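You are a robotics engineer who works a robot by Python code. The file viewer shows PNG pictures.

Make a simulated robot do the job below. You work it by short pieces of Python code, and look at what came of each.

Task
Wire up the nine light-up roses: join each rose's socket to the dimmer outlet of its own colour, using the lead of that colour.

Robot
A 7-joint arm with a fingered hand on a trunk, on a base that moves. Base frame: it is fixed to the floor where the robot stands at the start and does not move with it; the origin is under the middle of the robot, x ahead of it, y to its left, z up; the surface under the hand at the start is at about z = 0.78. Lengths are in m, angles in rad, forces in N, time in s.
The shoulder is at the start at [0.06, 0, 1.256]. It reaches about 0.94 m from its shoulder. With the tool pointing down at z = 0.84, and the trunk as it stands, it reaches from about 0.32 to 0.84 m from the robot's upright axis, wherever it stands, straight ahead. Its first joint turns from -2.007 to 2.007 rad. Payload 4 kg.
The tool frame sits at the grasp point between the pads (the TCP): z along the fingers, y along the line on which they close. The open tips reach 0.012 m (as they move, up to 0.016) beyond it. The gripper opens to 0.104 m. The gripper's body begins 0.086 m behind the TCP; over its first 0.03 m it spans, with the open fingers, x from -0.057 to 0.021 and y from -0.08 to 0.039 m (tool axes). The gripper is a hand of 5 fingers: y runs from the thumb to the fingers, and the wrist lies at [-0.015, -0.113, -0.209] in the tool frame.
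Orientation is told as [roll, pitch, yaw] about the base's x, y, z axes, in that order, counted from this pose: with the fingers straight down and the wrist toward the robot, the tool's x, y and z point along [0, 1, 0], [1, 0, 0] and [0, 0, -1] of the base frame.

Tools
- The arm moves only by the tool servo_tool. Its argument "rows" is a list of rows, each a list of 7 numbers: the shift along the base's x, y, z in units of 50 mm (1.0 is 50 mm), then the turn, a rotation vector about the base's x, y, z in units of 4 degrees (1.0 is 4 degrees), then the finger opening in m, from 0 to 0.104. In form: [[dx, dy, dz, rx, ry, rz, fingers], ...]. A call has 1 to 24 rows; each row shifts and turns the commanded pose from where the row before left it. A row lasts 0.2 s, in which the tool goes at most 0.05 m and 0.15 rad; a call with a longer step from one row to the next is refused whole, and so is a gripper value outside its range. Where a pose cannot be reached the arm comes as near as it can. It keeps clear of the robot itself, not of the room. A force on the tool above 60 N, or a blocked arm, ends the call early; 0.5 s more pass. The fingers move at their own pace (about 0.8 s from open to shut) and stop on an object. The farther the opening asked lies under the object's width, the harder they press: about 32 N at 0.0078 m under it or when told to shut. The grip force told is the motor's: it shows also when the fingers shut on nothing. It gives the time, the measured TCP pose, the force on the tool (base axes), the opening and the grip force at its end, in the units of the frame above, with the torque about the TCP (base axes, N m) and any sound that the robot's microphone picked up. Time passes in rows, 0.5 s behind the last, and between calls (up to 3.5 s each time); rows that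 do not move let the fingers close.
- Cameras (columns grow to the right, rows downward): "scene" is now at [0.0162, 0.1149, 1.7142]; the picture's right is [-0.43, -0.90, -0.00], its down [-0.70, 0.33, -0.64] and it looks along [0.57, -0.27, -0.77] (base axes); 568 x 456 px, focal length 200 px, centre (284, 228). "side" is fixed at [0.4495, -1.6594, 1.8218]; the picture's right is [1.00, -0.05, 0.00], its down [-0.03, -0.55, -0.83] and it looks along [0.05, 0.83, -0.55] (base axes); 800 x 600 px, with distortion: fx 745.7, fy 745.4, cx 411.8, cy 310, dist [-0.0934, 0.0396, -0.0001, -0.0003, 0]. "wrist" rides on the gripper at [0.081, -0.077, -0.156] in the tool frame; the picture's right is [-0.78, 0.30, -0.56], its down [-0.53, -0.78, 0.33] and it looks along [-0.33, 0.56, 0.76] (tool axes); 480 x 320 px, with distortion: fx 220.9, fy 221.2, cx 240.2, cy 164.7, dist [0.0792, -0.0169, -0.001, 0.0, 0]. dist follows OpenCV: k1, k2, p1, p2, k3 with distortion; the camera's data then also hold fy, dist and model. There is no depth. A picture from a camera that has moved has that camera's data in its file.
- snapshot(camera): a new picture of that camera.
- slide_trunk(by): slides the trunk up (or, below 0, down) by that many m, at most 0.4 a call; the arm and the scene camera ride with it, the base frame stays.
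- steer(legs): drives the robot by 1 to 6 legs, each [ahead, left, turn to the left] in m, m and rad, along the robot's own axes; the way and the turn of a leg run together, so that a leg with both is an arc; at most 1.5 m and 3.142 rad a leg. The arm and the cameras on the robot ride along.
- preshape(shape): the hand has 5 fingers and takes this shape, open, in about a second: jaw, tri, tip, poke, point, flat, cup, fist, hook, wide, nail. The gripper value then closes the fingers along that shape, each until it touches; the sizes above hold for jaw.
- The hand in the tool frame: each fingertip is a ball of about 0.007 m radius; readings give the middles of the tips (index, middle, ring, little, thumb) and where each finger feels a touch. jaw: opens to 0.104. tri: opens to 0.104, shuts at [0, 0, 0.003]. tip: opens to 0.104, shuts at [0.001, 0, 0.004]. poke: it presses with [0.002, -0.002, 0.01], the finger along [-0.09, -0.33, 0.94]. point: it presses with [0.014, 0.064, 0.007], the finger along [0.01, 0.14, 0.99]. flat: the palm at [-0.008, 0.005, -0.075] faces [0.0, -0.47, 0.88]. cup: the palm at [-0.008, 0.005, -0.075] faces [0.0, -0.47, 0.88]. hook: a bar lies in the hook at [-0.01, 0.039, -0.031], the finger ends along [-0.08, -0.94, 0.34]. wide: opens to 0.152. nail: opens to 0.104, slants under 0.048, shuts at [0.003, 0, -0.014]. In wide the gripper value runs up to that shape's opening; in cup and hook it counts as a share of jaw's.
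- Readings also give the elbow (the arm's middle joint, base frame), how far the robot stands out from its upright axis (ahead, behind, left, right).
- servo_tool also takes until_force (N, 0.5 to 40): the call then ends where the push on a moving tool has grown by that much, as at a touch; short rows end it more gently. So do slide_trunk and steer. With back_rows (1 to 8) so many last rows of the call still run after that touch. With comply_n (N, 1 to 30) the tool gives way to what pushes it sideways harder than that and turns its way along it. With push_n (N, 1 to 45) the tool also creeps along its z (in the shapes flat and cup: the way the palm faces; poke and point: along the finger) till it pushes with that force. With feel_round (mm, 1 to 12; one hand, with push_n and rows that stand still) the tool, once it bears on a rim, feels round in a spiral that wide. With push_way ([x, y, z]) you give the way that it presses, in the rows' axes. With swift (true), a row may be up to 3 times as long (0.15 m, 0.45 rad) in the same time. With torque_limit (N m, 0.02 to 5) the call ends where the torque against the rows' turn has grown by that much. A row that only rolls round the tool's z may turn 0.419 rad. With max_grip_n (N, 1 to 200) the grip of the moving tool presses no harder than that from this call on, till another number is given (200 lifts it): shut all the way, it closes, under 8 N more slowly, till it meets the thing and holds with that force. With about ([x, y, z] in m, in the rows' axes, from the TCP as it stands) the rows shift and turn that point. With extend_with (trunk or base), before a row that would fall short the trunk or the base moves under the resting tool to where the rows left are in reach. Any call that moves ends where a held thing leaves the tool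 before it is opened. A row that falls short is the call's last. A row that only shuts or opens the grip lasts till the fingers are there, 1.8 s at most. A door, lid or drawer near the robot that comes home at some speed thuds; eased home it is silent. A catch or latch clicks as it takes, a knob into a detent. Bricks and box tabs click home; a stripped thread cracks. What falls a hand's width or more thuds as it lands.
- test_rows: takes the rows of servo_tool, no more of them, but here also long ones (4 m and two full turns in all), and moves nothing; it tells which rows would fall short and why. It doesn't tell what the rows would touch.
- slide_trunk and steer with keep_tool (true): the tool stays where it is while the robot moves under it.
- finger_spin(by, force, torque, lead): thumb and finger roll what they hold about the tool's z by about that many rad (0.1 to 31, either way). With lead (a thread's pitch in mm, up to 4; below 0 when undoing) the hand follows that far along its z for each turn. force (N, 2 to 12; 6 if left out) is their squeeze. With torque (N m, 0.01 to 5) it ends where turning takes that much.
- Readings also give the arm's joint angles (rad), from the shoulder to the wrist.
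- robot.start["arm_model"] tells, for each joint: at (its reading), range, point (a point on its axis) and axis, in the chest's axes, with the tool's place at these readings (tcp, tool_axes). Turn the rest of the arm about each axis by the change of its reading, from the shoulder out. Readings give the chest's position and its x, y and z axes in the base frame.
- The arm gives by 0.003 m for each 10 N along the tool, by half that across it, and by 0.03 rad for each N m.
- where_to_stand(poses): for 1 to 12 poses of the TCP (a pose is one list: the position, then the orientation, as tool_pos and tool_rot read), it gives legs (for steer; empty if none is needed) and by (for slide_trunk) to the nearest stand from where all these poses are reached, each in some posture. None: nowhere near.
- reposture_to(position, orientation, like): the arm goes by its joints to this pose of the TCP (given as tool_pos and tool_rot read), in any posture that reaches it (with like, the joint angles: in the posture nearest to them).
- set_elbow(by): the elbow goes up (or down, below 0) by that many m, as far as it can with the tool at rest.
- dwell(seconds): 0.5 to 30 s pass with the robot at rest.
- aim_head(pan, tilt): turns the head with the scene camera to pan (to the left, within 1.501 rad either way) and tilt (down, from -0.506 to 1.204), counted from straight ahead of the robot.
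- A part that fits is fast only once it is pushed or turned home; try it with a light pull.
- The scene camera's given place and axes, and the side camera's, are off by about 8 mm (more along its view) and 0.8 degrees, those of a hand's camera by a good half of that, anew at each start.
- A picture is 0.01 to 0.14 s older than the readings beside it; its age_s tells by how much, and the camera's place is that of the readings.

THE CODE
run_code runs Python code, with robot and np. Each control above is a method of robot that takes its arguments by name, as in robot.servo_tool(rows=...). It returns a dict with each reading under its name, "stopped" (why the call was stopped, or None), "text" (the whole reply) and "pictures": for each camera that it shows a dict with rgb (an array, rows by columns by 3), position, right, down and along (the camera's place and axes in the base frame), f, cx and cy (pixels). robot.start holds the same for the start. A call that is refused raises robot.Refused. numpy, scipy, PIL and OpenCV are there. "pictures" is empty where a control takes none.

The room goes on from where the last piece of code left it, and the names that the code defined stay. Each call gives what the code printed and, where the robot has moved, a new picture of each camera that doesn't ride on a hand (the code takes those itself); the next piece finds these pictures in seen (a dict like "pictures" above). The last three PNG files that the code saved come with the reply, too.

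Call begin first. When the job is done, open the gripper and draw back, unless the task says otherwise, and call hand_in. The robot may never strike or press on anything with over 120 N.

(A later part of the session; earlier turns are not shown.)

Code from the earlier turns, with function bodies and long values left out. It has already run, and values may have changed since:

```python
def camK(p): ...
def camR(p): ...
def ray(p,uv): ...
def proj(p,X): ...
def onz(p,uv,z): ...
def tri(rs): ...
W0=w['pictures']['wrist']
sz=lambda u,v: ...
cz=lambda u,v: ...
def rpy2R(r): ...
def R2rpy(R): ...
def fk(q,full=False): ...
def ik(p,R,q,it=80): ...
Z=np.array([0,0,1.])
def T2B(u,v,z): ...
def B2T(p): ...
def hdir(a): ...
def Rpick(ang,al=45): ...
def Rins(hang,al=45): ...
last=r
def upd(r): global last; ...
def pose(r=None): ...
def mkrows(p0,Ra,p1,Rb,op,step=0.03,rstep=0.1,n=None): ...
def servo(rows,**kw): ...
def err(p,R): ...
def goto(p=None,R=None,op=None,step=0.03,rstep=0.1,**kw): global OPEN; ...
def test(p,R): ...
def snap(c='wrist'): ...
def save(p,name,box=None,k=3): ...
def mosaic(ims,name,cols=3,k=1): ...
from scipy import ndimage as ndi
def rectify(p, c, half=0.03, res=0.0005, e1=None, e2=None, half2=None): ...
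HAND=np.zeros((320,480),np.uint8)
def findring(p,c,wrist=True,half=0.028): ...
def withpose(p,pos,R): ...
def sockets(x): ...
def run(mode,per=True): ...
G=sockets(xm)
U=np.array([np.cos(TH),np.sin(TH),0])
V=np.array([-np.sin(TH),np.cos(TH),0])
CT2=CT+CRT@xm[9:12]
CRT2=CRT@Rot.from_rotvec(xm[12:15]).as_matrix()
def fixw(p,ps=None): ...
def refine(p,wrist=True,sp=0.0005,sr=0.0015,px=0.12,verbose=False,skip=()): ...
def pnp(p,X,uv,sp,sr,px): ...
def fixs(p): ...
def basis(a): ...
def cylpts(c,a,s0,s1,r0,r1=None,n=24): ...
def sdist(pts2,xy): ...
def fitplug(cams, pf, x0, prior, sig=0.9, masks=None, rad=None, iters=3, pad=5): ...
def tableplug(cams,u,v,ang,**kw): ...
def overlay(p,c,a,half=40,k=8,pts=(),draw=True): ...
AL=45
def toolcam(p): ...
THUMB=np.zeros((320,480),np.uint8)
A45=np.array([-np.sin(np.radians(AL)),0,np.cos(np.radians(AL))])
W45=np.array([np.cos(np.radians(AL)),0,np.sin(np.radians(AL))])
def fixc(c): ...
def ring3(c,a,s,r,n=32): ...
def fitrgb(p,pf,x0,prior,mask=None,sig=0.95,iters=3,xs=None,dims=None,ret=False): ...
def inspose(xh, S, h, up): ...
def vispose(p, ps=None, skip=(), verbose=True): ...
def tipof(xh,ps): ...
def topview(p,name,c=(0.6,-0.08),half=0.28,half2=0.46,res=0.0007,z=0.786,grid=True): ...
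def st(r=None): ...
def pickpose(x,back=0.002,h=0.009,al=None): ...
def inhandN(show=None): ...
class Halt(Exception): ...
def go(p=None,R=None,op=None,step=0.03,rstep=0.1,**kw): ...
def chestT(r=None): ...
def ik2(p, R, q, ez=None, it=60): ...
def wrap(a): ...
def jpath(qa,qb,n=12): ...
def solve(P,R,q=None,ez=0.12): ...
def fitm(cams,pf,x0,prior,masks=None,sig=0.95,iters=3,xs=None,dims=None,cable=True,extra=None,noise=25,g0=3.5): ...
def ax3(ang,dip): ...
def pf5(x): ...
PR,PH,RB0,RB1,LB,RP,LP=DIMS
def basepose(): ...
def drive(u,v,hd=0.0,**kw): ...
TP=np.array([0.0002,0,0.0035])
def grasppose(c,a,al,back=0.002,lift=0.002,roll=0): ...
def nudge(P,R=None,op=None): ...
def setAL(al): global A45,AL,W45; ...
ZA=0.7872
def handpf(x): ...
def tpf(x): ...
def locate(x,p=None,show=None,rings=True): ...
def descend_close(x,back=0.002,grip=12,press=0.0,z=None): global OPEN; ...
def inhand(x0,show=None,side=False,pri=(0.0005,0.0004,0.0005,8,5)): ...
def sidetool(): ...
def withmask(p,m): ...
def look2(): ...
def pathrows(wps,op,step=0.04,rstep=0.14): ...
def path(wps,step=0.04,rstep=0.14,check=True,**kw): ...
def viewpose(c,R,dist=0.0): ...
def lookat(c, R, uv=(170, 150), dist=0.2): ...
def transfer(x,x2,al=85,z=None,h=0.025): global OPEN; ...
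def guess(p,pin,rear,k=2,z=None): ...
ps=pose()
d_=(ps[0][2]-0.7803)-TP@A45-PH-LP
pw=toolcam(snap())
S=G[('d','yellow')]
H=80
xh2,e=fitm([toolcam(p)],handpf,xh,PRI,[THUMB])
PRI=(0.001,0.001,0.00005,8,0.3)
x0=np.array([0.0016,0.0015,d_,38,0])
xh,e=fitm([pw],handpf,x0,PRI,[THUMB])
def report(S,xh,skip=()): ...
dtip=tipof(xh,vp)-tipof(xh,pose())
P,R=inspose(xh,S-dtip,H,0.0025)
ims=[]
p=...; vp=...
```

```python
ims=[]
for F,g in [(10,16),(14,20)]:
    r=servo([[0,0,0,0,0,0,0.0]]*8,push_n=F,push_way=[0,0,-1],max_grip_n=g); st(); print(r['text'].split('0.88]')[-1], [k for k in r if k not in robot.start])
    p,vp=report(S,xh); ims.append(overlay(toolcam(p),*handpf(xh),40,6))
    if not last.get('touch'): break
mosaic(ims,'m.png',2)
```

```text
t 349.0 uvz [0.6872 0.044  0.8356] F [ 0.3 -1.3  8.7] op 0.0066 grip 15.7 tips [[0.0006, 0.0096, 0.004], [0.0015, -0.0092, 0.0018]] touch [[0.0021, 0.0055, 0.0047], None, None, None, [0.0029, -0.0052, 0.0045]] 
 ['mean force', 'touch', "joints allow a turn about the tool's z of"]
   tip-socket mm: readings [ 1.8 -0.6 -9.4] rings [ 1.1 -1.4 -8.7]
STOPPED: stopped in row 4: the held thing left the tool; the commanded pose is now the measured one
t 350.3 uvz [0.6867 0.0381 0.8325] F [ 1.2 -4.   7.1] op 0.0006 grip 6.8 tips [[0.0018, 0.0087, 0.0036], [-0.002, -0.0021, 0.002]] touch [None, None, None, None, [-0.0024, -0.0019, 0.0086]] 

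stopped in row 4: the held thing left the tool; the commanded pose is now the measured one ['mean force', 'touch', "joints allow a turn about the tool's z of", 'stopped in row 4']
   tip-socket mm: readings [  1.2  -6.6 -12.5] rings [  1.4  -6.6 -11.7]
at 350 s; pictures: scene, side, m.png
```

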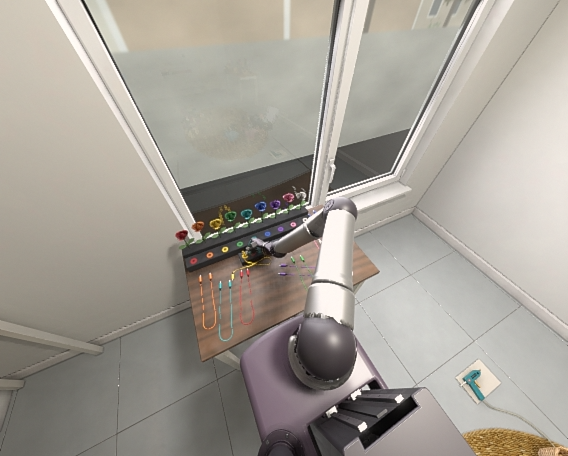

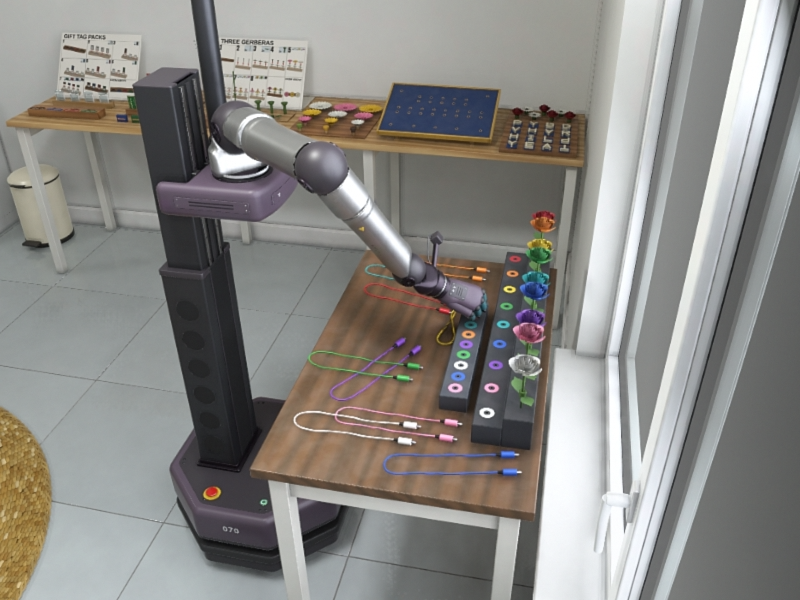

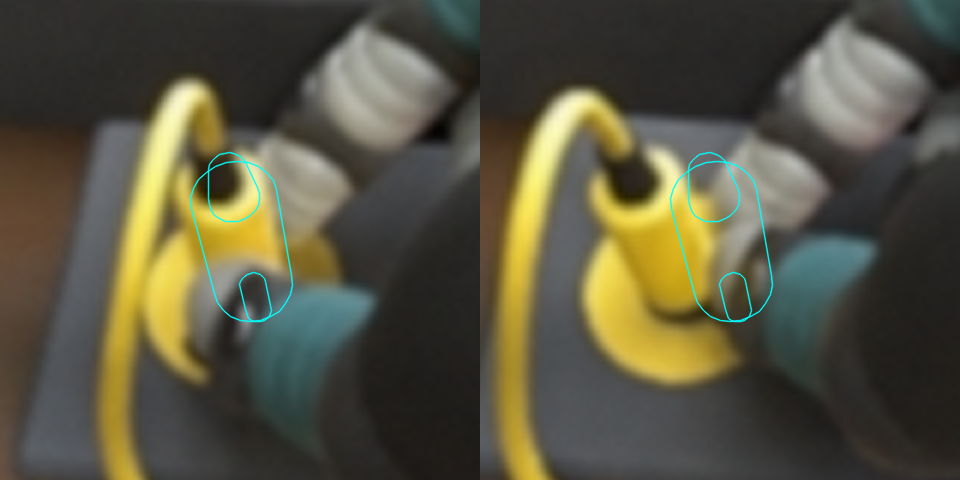

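```python
OPEN=0.024
r=servo([list(np.r_[(-hdir(80)*0.004+Z*0.006)/0.05,0,0,0,0.004]),list(np.r_[(-hdir(80)*0.004+Z*0.002)/0.05,0,0,0,OPEN])]); st()
r=go(pose()[0]-hdir(80)*0.03+Z*0.03,step=0.015)
p1,n=refine(fixw(snap()),verbose=True,skip=[('d','yellow')])
R=Rpick(0,50); P=lookat(S+Z*0.01,R,(150,170),0.2); print(B2T(P))
R=Rpick(40,60); P=lookat(S+Z*0.01,R,(130,190),0.19); print(B2T(P),B2T(P+R@CT2))
r=go(pose()[0]+Z*0.03); r=go(T2B(0.61,0.0,0.89),R); r=go(T2B(0.62,0.0,0.85),R)
p2,n=refine(fixw(snap()),verbose=True,skip=[('d','yellow')]); s1=fixs(snap('side'))
def upf(S):
    def f(x):
        a=-Z+U*x[1]+V*x[2]; a/=np.linalg.norm(a); return S-a*(PH+x[0]),a
    return f
for cams,sg in [([p1],.95),([p2],.95),([s1],.7),([p1,p2,s1],[.95,.95,.7])]:
    xs,e=fitm(cams,upf(S),[0.001,0,0],[0.004,0.1,0.1],sig=sg); print(xs,e)
mosaic([overlay(c_,*upf(S)(xs),30,8) for c_ in (p1,p2,s1)]+[overlay(c_,*upf(S)(xs),30,8,draw=False) for c_ in (p1,p2,s1)],'m.png',3)
```

```text
t 351.4 uvz [0.6864 0.0339 0.8402] F [ 0.1 -1.7  0.4] op 0.0251 grip 0.1 tips [[0.0016, 0.0181, 0.0044], [0.0007, -0.0202, 0.0031]] touch None 
5 rings [-0.1 -0.2 -0.   0.   0.2  0.2] rms px 0.044
[0.7245 0.0492 0.8959]
[0.7131 0.0996 0.8884] [ 0.6522 -0.0527  0.9872]
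1 rings [ 0.2 -0.2  0.1 -0.2 -0.3 -0.4] rms px 0.008
[-0.0036  0.0759 -0.0491] 19.1
[0.0006 0.0108 0.1003] 7.2
[0.0067 0.0196 0.0007] 12.7
[-0.0006  0.1048 -0.0201] 15.8
at 362 s; pictures: scene, side, m.png
```

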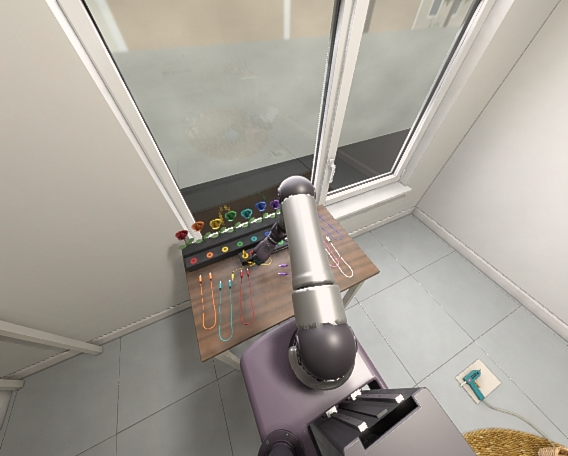

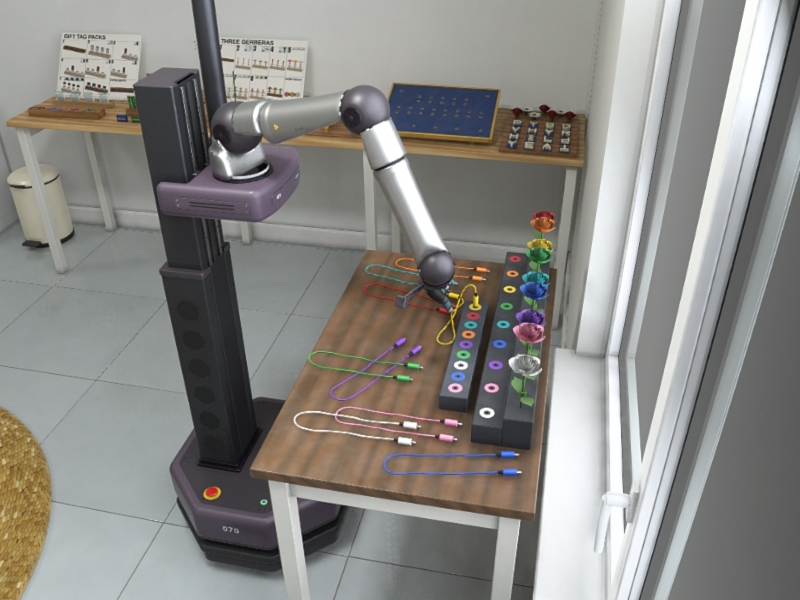

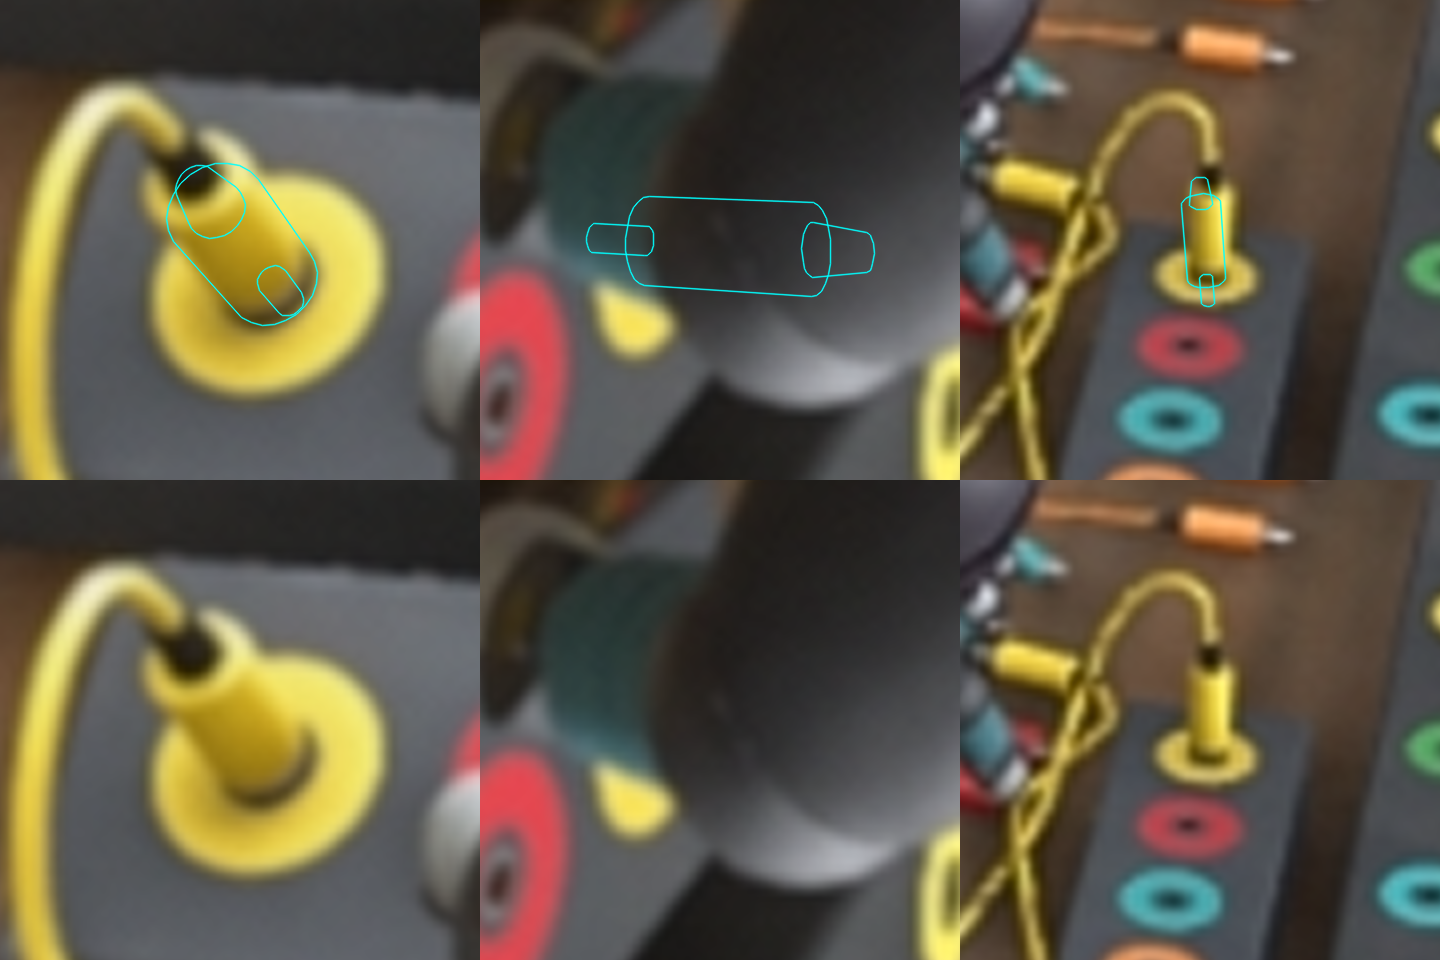

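```python
HD=ndi.distance_transform_edt(HAND==0)
def seen_at(P,R,X):
    cam=withpose(W0,P+R@CT2,R@CRT2); uv=proj(cam,X); out=[]
    for (a,b),x_ in zip(uv,np.atleast_2d(X)):
        ok=10<a<470 and 10<b<310 and (x_-cam['position'])@cam['along']>0
        out.append(HD[int(b),int(a)] if ok else -1)
    return min(out),uv
best=[]
for ang in (-40,-20,0,20):
  for al in (40,50):
    for u in (0.60,0.62,0.64):
      for v in np.arange(-0.12,0.06,0.02):
        for z in (0.82,0.84,0.86):
            P=T2B(u,v,z);R=Rpick(ang,al); m,uv=seen_at(P,R,np.array([S,S+Z*0.04])); cam=P+R@CT2
            if m>8: best.append((np.linalg.norm(cam-S)+(cam[2]-0.83)*1.0,ang,al,u,round(v,2),z,m))
best.sort(); print(best[:5])
_,ang,al,u,v,z,m=best[0]
r=go(pose()[0]+Z*0.04); r=go(T2B(u,v,0.89),Rpick(ang,al)); r=go(T2B(u,v,z),until_force=3); st()
p2,n=refine(fixw(snap()),verbose=True,skip=[('d','yellow')])
xs,e=fitm([p2],upf(S),[0.003,0,0],[0.004,0.1,0.01]); print(xs,e)
mosaic([overlay(p2,*upf(S)(xs),30,10),overlay(p2,*upf(S)(xs),30,10,draw=False)],'m.png',2)
```

```text
[(np.float64(0.27286513188076555), -40, 40, 0.64, np.float64(-0.06), 0.82, np.float64(19.924858845171276)), (np.float64(0.2785935689037321), -40, 40, 0.64, np.float64(-0.08), 0.82, np.float64(41.30375285612676)), (np.float64(0.28578108764779747), -40, 40, 0.64, np.float64(-0.1), 0.82, np.float64(64.77653896280658)), (np.float64(0.29198401164201426), -40, 40, 0.62, np.float64(-0.06), 0.82, np.float64(15.0)), (np.float64(0.293122675547837), -40, 40, 0.64, np.float64(-0.04), 0.84, np.float64(9.433981132056603))]
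STOPPED: stopped in row 3: the force on the tool changed by as much as was asked; the commanded pose now lies on the row's line, as far along as the tool got
t 370.8 uvz [ 0.6393 -0.0614  0.8211] F [-3.8 -0.4  1.4] op 0.0247 grip 0.0 tips [[0.0002, 0.0175, 0.0038], [0.0007, -0.0202, 0.0031]] touch [[-0.0057, 0.0213, 0.0068], None, None, None, None] 
2 rings [ 0.2 -0.4 -0.1 -2.5  0.6 -0. ] rms px 0.055
[ 0.0035  0.0252 -0.0636] 15.3
at 371 s; pictures: scene, side, m.png
```

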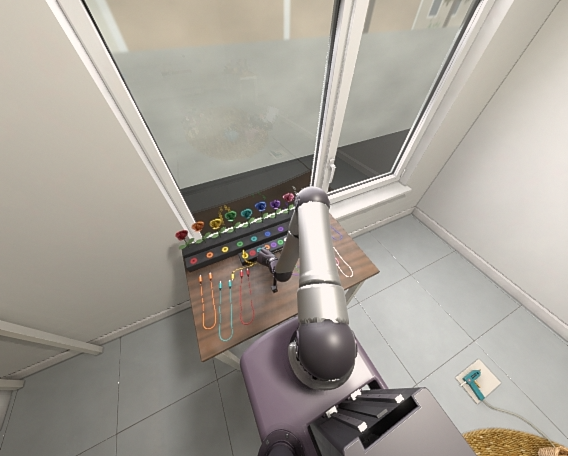

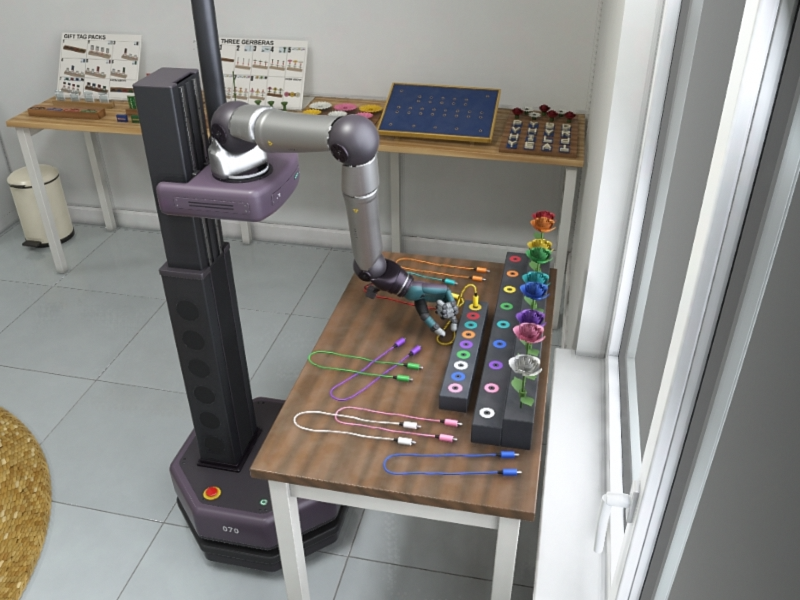

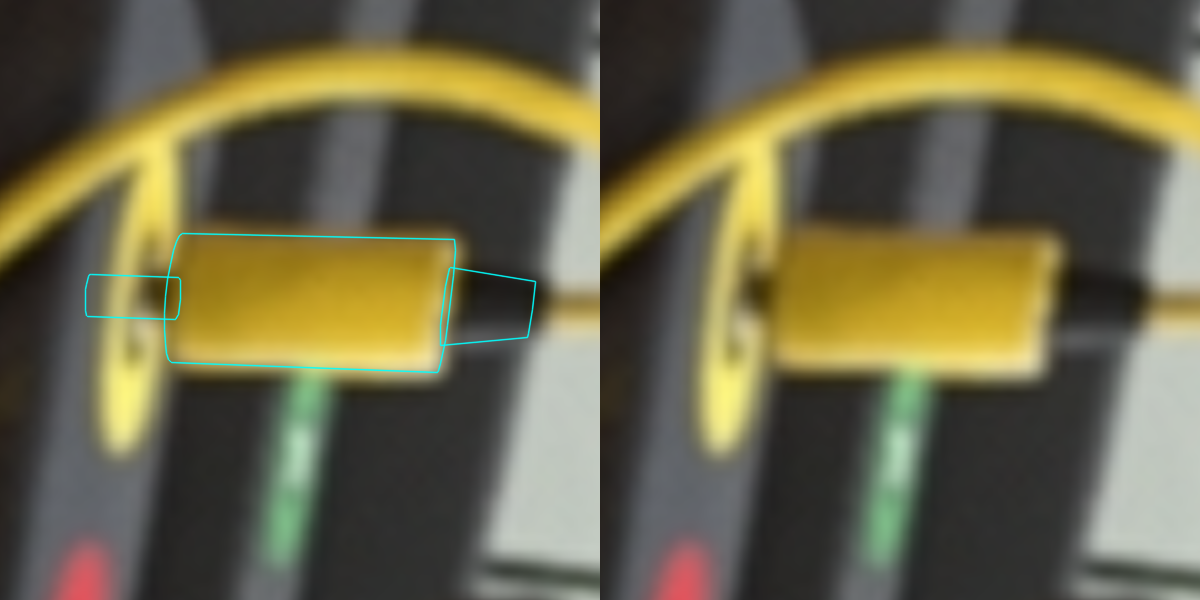

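```python
r=go(pose()[0]-U*0.012+Z*0.005); r=go(pose()[0]+Z*0.08)
def regrippose(S,h,gap,d=0.003,w=0.0,al=None):
    R=Rins(h,al or AL); return S+Z*(gap+PH+d)-R@TP-hdir(h)*w,R
P,R=regrippose(S,80,0.0035)
r=go(P-hdir(80)*0.04+Z*0.04,R,op=0.028,rstep=0.12); r=go(P-hdir(80)*0.02+Z*0.005,R)
p=fixw(snap()); vp=vispose(p,skip=[('d','yellow')]); off=vp[0]-pose()[0]; print(off)
r=go(P-off*0.7,R,step=0.01,until_force=3); st()
p=fixw(snap()); vp=vispose(p,skip=[('d','yellow')]); q=vp[1].T@(S+Z*(0.0035+PH)-vp[0])-TP; print('plug in hand w,y,d',q@W45,q[1],q@A45)
mosaic([overlay(refine(p,skip=[('d','yellow')])[0],S+Z*(0.0035+PH),-Z,40,7)],'m.png',1)
```

```text
pose error [0.0032 0.0073]
4 rings [ 0.  -1.  -0.1 -0.3 -0.1 -0.1] rms px 0.069
[-0.001  -0.0009 -0.0004]
t 379.6 uvz [0.6878 0.046  0.8427] F [0.  1.1 0.9] op 0.0302 grip 0.1 tips [[-0.0002, 0.0218, 0.0039], [0.0004, -0.0219, 0.0027]] touch None 
4 rings [ 0.3  0.5 -0.  -0.2 -0.2 -0.2] rms px 0.051
plug in hand w,y,d 0.0004121388599400296 -0.0002298495487352801 0.0029207283675314927
at 380 s; pictures: scene, side, m.png
```

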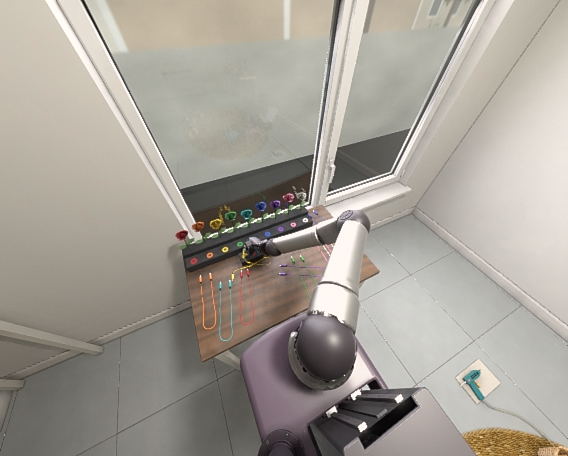

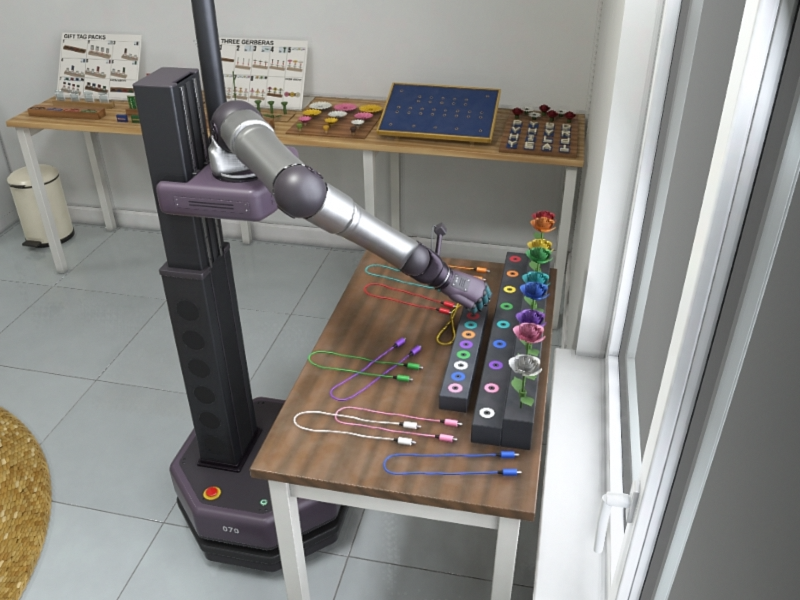

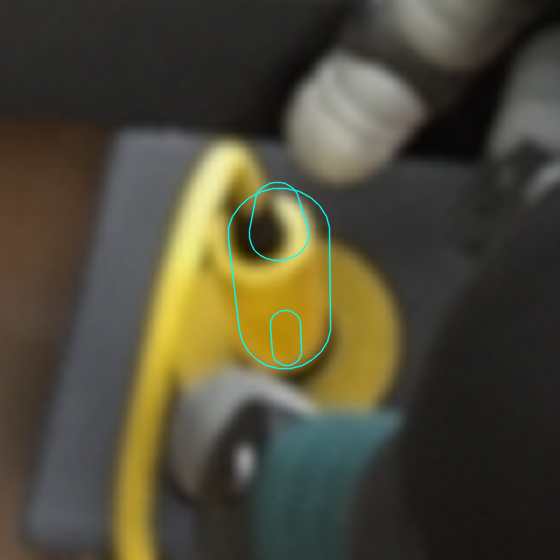

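```python
def snd(r): 
    return [l for l in r['text'].split('\n') if 'sound' in l or 'click' in l or 'heard' in l]
def mv(d,op=None,**kw):
    global OPEN
    if op is not None: OPEN=op
    return servo([list(map(float,np.r_[np.array(d)/0.05,0,0,0,OPEN]))],**kw)
r=mv(hdir(80)*0.002); st()
r=mv([0,0,0],op=0.0,max_grip_n=20); st()
r=mv(-hdir(80)*0.0015); st(); ims=[]
for i in range(9):
    r=mv(-Z*0.001); st(); print(snd(r))
    ims.append(overlay(toolcam(snap()),*handpf([0.001,0.001,0.003,35,0]),24,6))
    if r['stopped'] or r['wrist_force'][2]>18: break
mosaic(ims,'m.png',5)
```

```text
t 380.2 uvz [0.6892 0.0479 0.8425] F [0.1 0.3 0. ] op 0.0302 grip 0.2 tips [[-0.0002, 0.0218, 0.0039], [0.0004, -0.0219, 0.0027]] touch None 
t 382.3 uvz [0.6886 0.0482 0.8419] F [-0.2  0.1  0. ] op 0.0082 grip 19.4 tips [[0.0018, 0.01, 0.0038], [0.0001, -0.0122, 0.0021]] touch [[0.0011, 0.0051, 0.0025], None, None, None, [0.0004, -0.009, 0.0017]] 
t 383.3 uvz [0.689  0.048  0.8423] F [-0.5  0.5  0.2] op 0.0082 grip 19.6 tips [[0.0027, 0.0093, 0.0039], [0.0001, -0.0122, 0.0021]] touch [[0.001, 0.0052, 0.0037], None, None, None, [0.0005, -0.0078, 0.0026]] 
t 383.7 uvz [0.689  0.0477 0.8422] F [-0.9  1.7 -0.3] op 0.0082 grip 20.0 tips [[0.0015, 0.0076, 0.0046], [0.0001, -0.0122, 0.0021]] touch [[0.001, 0.005, 0.0042], None, None, None, [0.0008, -0.0081, 0.0022]] 
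[]
t 384.4 uvz [0.6899 0.0471 0.8418] F [0.1 0.8 1.5] op 0.0082 grip 19.3 tips [[0.0015, 0.0076, 0.0046], [0.0016, -0.0112, 0.002]] touch [[0.0019, 0.005, 0.004], None, None, None, [0.0008, -0.0084, 0.0019]] 
[]
t 384.8 uvz [0.6899 0.0471 0.8415] F [-0.4 -0.1  1.8] op 0.0083 grip 19.6 tips [[0.0015, 0.0076, 0.0046], [0.0016, -0.0112, 0.002]] touch [[0.0024, 0.0054, 0.0045], None, None, None, [0.0014, -0.0079, 0.0025]] 
[]
t 385.2 uvz [0.6878 0.0472 0.8408] F [-0.8  0.8  4.9] op 0.0083 grip 20.6 tips [[0.0015, 0.0076, 0.0046], [0.0016, -0.0112, 0.002]] touch [[0.0019, 0.0052, 0.004], None, None, None, [0.0009, -0.0077, 0.0019]] 
[]
t 385.5 uvz [0.6879 0.0472 0.8407] F [0.  1.1 5.3] op 0.0083 grip 19.7 tips [[0.0015, 0.0076, 0.0046], [0.0018, -0.0127, 0.0017]] touch [[0.0021, 0.005, 0.0044], None, None, None, [0.0009, -0.0078, 0.0019]] 
[]
t 386.2 uvz [0.6896 0.0469 0.8398] F [-0.5  0.5  8.8] op 0.0081 grip 20.4 tips [[0.0015, 0.0076, 0.0046], [0.0024, -0.0117, 0.0016]] touch [[0.0018, 0.0048, 0.0038], None, None, None, [0.0018, -0.0075, 0.0018]] 
[]
t 386.7 uvz [0.6896 0.0469 0.8395] F [ 0.   0.7 10.4] op 0.0081 grip 19.9 tips [[0.0015, 0.0076, 0.0046], [0.0024, -0.0117, 0.0016]] touch [[0.002, 0.0049, 0.0035], None, None, None, [0.0019, -0.0079, 0.0023]] 
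[]
t 387.3 uvz [0.6887 0.0466 0.8384] F [1.2 0.8 8.6] op 0.0081 grip 19.7 tips [[0.0015, 0.0076, 0.0046], [0.0024, -0.0117, 0.0016]] touch [[0.0026, 0.0051, 0.0043], None, None, None, [0.0024, -0.0087, 0.0018]] 
['heard: snap']
t 387.6 uvz [0.6887 0.0467 0.8382] F [0.4 1.1 8.9] op 0.0081 grip 20.0 tips [[0.0015, 0.0076, 0.0046], [0.0024, -0.0117, 0.0016]] touch [[0.0017, 0.0048, 0.0037], None, None, None, [0.0016, -0.0082, 0.0021]] 
[]
at 388 s; pictures: scene, side, m.png
```

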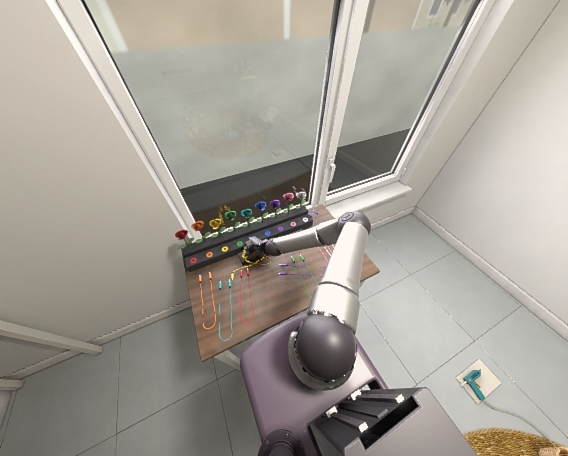

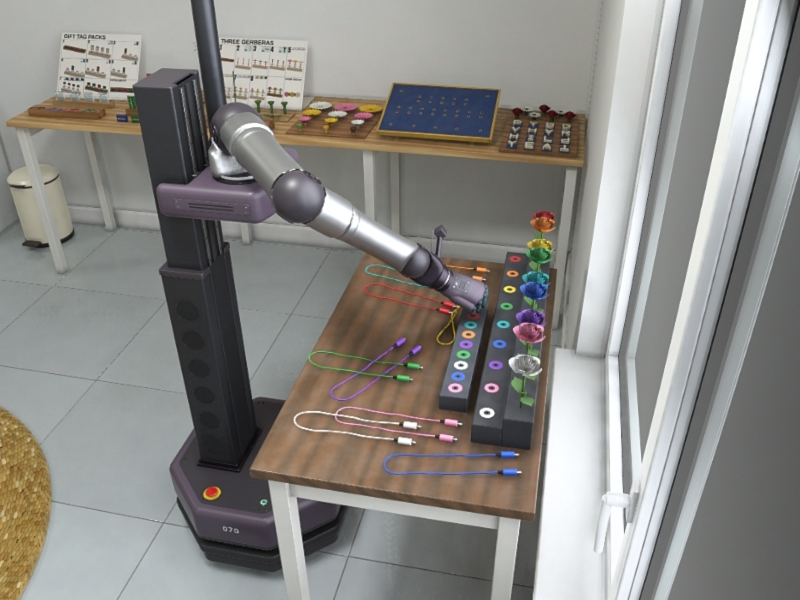

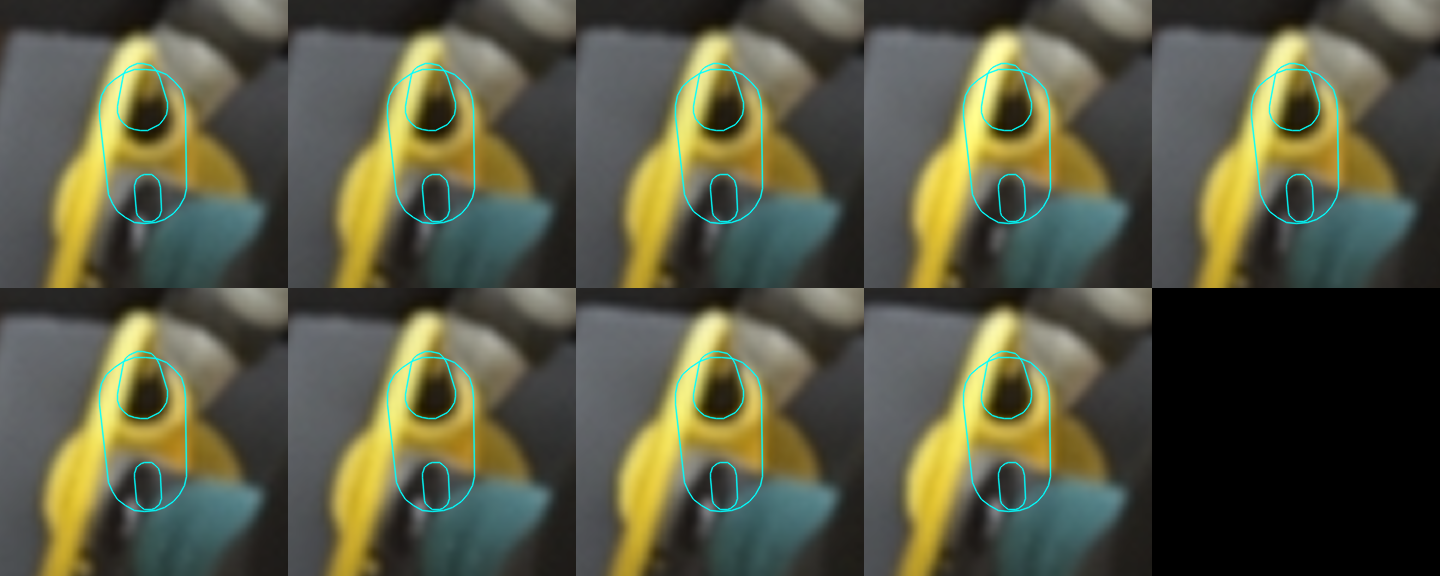

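```python
for i in range(2):
    r=mv(-Z*0.001); st(); print(snd(r))
    if r['wrist_force'][2]>14: break
for i in range(8):
    r=mv(Z*0.001); st()
    if snd(r): print(snd(r))
    if r['wrist_force'][2]<-2.0: break
r=mv(-Z*0.001)
r=mv([0,0,0],op=0.026); st()
r=go(pose()[0]-hdir(80)*0.03+Z*0.02,step=0.015)
p1,n=refine(fixw(snap()),skip=[('d','yellow')])
r=go(pose()[0]+Z*0.05); r=go(T2B(0.62,-0.08,0.89),Rpick(-40,40),rstep=0.13); r=go(T2B(0.62,-0.08,0.83),until_force=3); st()
p2,n=refine(fixw(snap()),verbose=True,skip=[('d','yellow')]); s1=fixs(snap('side'))
xs,e=fitm([p2],upf(S),[0.001,0,0],[0.004,0.1,0.01]); print(xs,e)
mosaic([overlay(p1,*upf(S)([0,0,0]),30,8),overlay(p2,*upf(S)(xs),30,8,draw=False),overlay(s1,*upf(S)([0,0,0]),30,8,draw=False)],'m.png',3)
```

```text
t 388.1 uvz [0.6899 0.0473 0.8365] F [ 0.8 -0.5  8. ] op 0.0081 grip 20.6 tips [[0.0015, 0.0076, 0.0046], [0.0024, -0.0117, 0.0016]] touch [[0.0022, 0.0045, 0.0043], None, None, None, [0.0016, -0.0082, 0.0021]] 
[]
t 388.4 uvz [0.6898 0.0473 0.8362] F [-0.7  0.3  9.7] op 0.0081 grip 19.4 tips [[0.0015, 0.0076, 0.0046], [0.0024, -0.0117, 0.0016]] touch [[0.0027, 0.0048, 0.004], None, None, None, [0.0017, -0.0084, 0.0022]] 
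[]
t 388.9 uvz [0.6897 0.0471 0.8361] F [ 0.3  1.1 11.6] op 0.0081 grip 20.2 tips [[0.0015, 0.0076, 0.0046], [0.0024, -0.0117, 0.0016]] touch [[0.002, 0.0049, 0.0039], None, None, None, [0.0017, -0.0077, 0.0021]] 
t 389.4 uvz [0.6897 0.0471 0.8364] F [-0.4  0.9  8.9] op 0.0081 grip 19.7 tips [[0.0015, 0.0076, 0.0046], [0.0024, -0.0117, 0.0016]] touch [[0.0024, 0.0049, 0.0036], None, None, None, [0.0017, -0.0079, 0.0018]] 
t 389.9 uvz [0.6896 0.0472 0.8367] F [1.  1.  5.6] op 0.0081 grip 20.0 tips [[0.0012, 0.0086, 0.0036], [0.0013, -0.0115, 0.0023]] touch [[0.0021, 0.0046, 0.0045], None, None, None, [0.0016, -0.0072, 0.0012]] 
t 390.1 uvz [0.6895 0.0472 0.8368] F [0.8 0.9 5.3] op 0.0081 grip 20.0 tips [[0.0012, 0.0086, 0.0036], [0.0013, -0.0115, 0.0023]] touch [[0.0017, 0.0055, 0.004], None, None, None, [0.0028, -0.0075, 0.0022]] 
t 390.5 uvz [0.6891 0.0471 0.838 ] F [0.9 0.6 3.1] op 0.0081 grip 20.0 tips [[0.0012, 0.0086, 0.0036], [0.0013, -0.0115, 0.0023]] touch [[0.0025, 0.0052, 0.004], None, None, None, [0.0004, -0.0065, 0.0022]] 
t 391.0 uvz [0.6888 0.0472 0.8383] F [1.6 0.8 0.4] op 0.0081 grip 20.3 tips [[0.0012, 0.0086, 0.0036], [0.0013, -0.0115, 0.0023]] touch [[0.0013, 0.0054, 0.0041], None, None, None, [0.0012, -0.0073, 0.0021]] 
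t 391.2 uvz [0.6888 0.0474 0.8384] F [1.3 1.1 0.3] op 0.0081 grip 19.5 tips [[0.0012, 0.0086, 0.0036], [0.0003, -0.0123, 0.0021]] touch [[0.0024, 0.0046, 0.0049], None, None, None, [0.0007, -0.0068, 0.0024]] 
t 392.0 uvz [0.6889 0.048  0.8391] F [ 1.8  0.8 -0.1] op 0.008 grip 19.6 tips [[0.0012, 0.0086, 0.0036], [-0.0014, -0.012, 0.0015]] touch [[0.0007, 0.0054, 0.0039], None, None, None, [-0.0006, -0.0059, 0.002]] 
t 395.3 uvz [0.6887 0.048  0.8395] F [-0.   0.1 -0.6] op 0.0252 grip 0.1 tips [[-0.0001, 0.0201, 0.0042], [0.0001, -0.0209, 0.0031]] touch None 
pose error [0.0038 0.0079]
t 403.9 uvz [ 0.6183 -0.0799  0.8307] F [-0.7 -0.3  0.2] op 0.0252 grip 0.0 tips [[-0.0001, 0.0201, 0.0042], [0.0001, -0.0209, 0.0031]] touch None 
2 rings [ 0.3 -1.8 -0.2 -0.5  0.4 -0.5] rms px 0.036
[-0.0003  0.0122  0.0316] 14.8
at 404 s; pictures: scene, side, m.png
```

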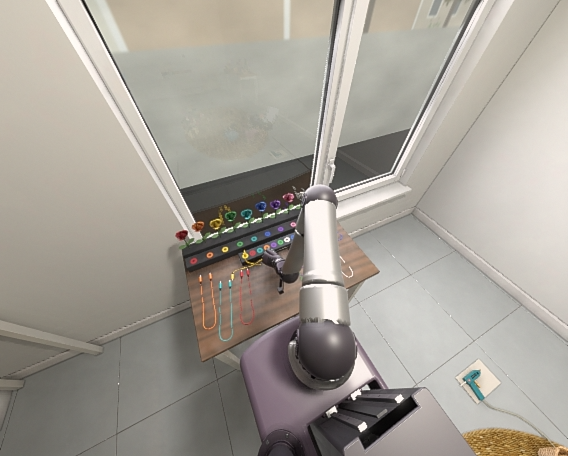

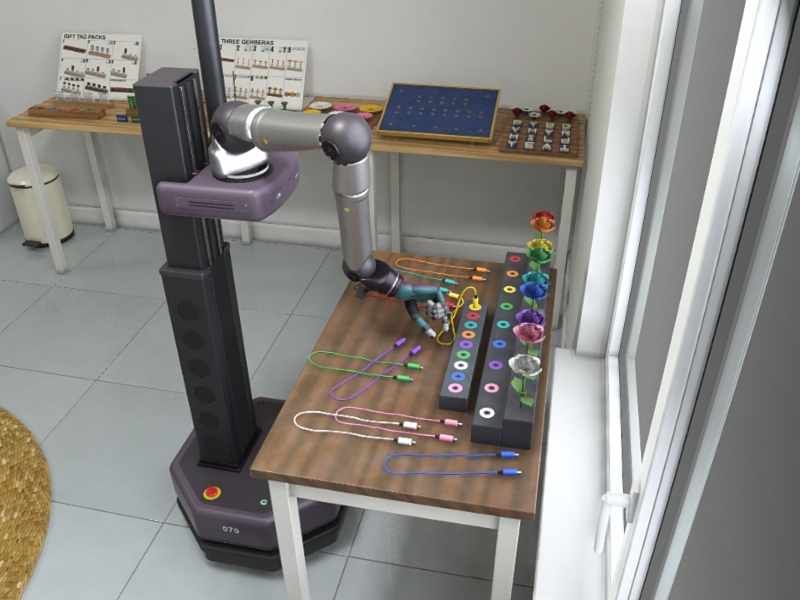

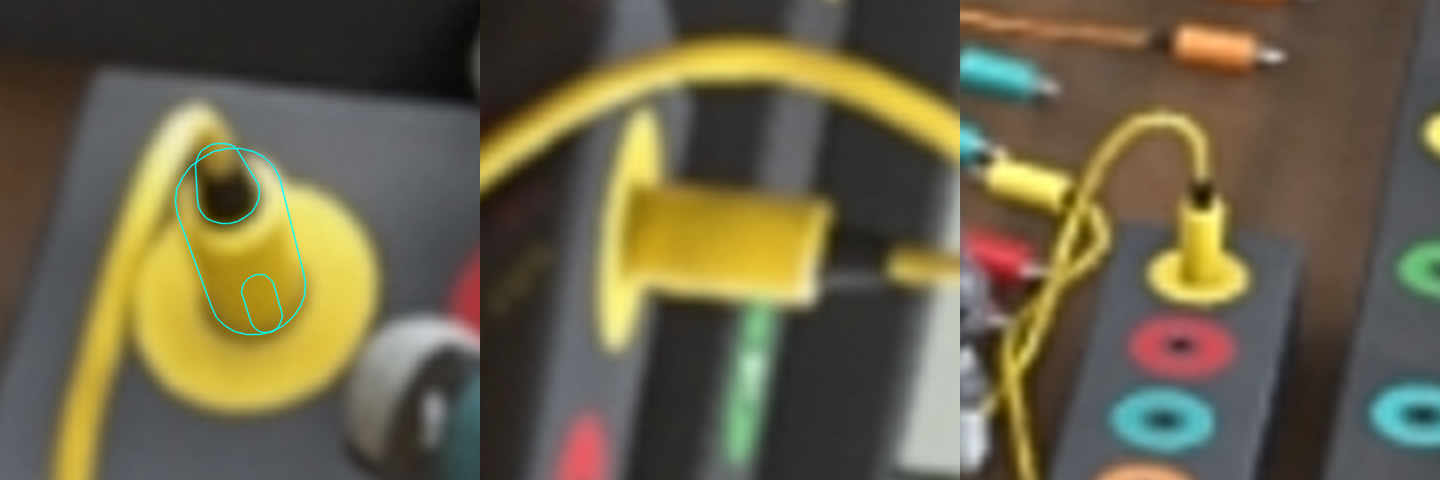

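```python
DONE=[('d','yellow')]
def wsnap(verbose=False):
    p=fixw(snap()); q,n=refine(p,verbose=verbose,skip=DONE); R=camR(q)@CRT2.T
    return q,(q['position']-R@CT2,R),n
def survey(u,v,name='t.png',half=0.16,half2=0.2,h=90,dist=0.30,res=0.0004):
    R=Rins(h,15); P=lookat(T2B(u,v,0.787),R,(135,165),dist)
    P=P+Z*max(0,0.93-P[2])
    if pose()[0][2]<0.925: go(np.r_[pose()[0][:2],0.93])
    go(P,R,rstep=0.14,step=0.045); p=wsnap()[0]; topview(p,name,(u,v),half,half2,res,z=ZA); return p
def pick(x,back=0.003,grip=6,z=None,hov=0.06,op=0.024):
    global OPEN
    c,a=tpf(x)
    if z: c=c+Z*(z-c[2])
    P,R=grasppose(c,a,AL,back=back,lift=0.001)
    go(np.r_[P[:2],max(P[2]+hov,min(pose()[0][2],0.93))],R,op=op,rstep=0.14,step=0.045)
    go(P+Z*0.02,R); 
    p,vp,n=wsnap(); off=(vp[0]+vp[1]@TP)-(pose()[0]+pose()[1]@TP); P=P-off*0.5
    go(P+Z*0.006,R,step=0.015)
    d=(P-pose()[0])*0.7; d[2]=0
    r=servo([list(np.r_[d/0.05,0,0,0,OPEN])]+[[0,0,-0.02,0,0,0,OPEN]]*12,until_force=2.0,max_grip_n=grip); st()
    if abs(pose()[0][2]-P[2])>0.003: raise Halt('touch at %.4f, expected %.4f'%(pose()[0][2],P[2]))
    OPEN=0.0; r=servo([[0,0,0,0,0,0,0.0]],max_grip_n=grip); st()
    ps=pose(); q=ps[1].T@(c-ps[0])-TP; x0=np.array([0.002,0.001,q@A45,AL,0]); print('at the pick w,y,d',q@W45,q[1],q@A45)
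    return x0
PRI=(0.001,0.001,0.00005,6,0.3)
def fithand(x0,p=None):
    p=toolcam(p or snap()); xh,e=fitm([p],handpf,x0,PRI,[THUMB]); print('in hand',xh,e); return xh,p
p=survey(0.62,0.10)
```

```text
at 408 s; pictures: scene, side, t.png
```

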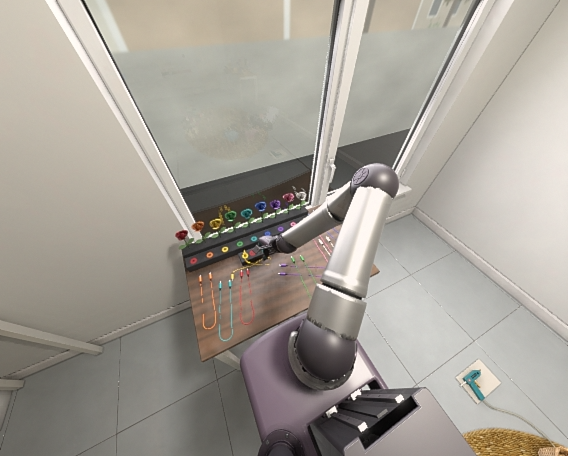

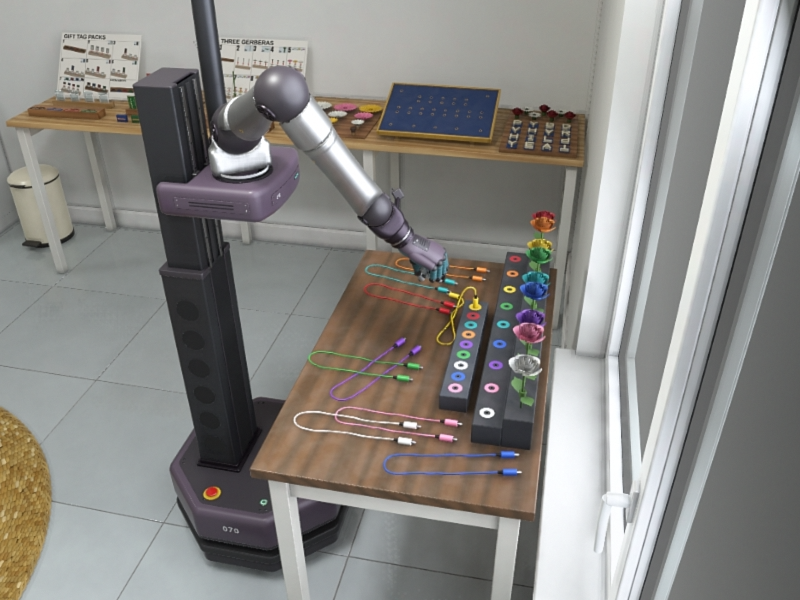

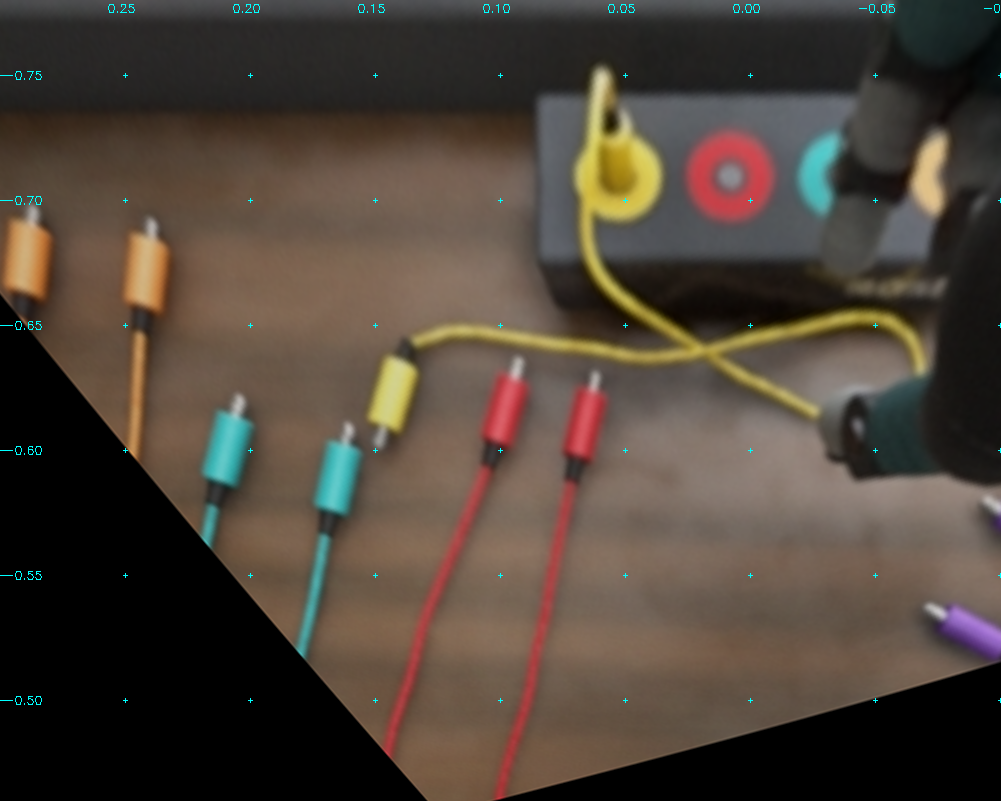

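```python
def transfer(x,x2,al=85,z=None,h=0.025,flip=False,via=None,back=0.0):
    global OPEN
    c,a=tpf(x); c2,a2=tpf(x2); s=-1 if flip else 1
    if z: c=c+Z*(z-c[2])
    P,R=grasppose(c-a*back,a*s,al,back=0.0,lift=0.002); P2,R2=grasppose(c2-a2*back,a2*s,al,back=0,lift=0.002)
    zt=max(P[2],P2[2])+h
    Rm=grasppose(c,hdir((x[2]+x2[2])/2)*s,al)[1]
    r=go(np.r_[P[:2],max(P[2]+0.05,min(pose()[0][2],0.93))],R,op=0.022,rstep=0.14,step=0.045); r=go(P+Z*0.007,R,step=0.02)
    d=(P-pose()[0])*0.7; d[2]=0
    r=servo([list(np.r_[d/0.05,0,0,0,OPEN])]+[[0,0,-0.02,0,0,0,OPEN]]*12,until_force=2.0,max_grip_n=6); st()
    if abs(pose()[0][2]-P[2])>0.0035: raise Halt('touch at %.4f, expected %.4f'%(pose()[0][2],P[2]))
    dz=pose()[0][2]-P[2]
    mid=np.r_[((P+P2)/2 if via is None else via)[:2],zt]
    wps=[(np.r_[pose()[0][:2],zt],None,0.013),(mid,Rm),(np.r_[P2[:2],zt],R2),(P2+Z*(dz+0.003),R2,0.015)]
    t=robot.test_rows(rows=pathrows([w_[:2] for w_ in wps],OPEN,0.09,0.25))['text']
    if not t.startswith('every row'): raise Halt(t.split('\n')[0])
    OPEN=0.0; r=servo([[0,0,0,0,0,0,0.0]],max_grip_n=6); st()
    r=path(wps,check=False); st()
    OPEN=0.024; r=servo([[0,0,0,0,0,0,OPEN]]); r=go(P2+Z*0.06)
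sh=[]; x=locate([0.622,0.143,165],p,sh,rings=False)
transfer(x,[0.675,0.16,10],al=100,flip=True)
p=survey(0.64,0.14)
```

```text
located [  0.6221   0.1431 164.6252] [  0.6219   0.1433 164.0249] 5.4
STOPPED: stopped in row 11: the force on the tool changed by as much as was asked; the commanded pose now lies on the row's line, as far along as the tool got
t 415.5 uvz [0.6206 0.1436 0.7919] F [-0.1  0.2 -0.1] op 0.0213 grip 0.1 tips [[0.0001, 0.0178, 0.0039], [-0.0003, -0.0184, 0.0035]] touch None 
t 417.0 uvz [0.6214 0.143  0.7925] F [-0.1 -0.3  0.7] op 0.0064 grip 5.3 tips [[0.0008, 0.0101, 0.004], [-0.0008, -0.0116, 0.0027]] touch [[0.0008, 0.0047, 0.0052], None, None, None, [0.0001, -0.0071, 0.0047]] 
t 423.0 uvz [0.6746 0.1602 0.7942] F [-0.4  0.6  0.6] op 0.0058 grip 6.1 tips [[0.0002, 0.0088, 0.0041], [-0.0008, -0.0116, 0.0027]] touch [[0.0011, 0.0054, 0.005], None, None, None, [0.0006, -0.0067, 0.005]]
at 430 s; pictures: scene, side, t.png
```

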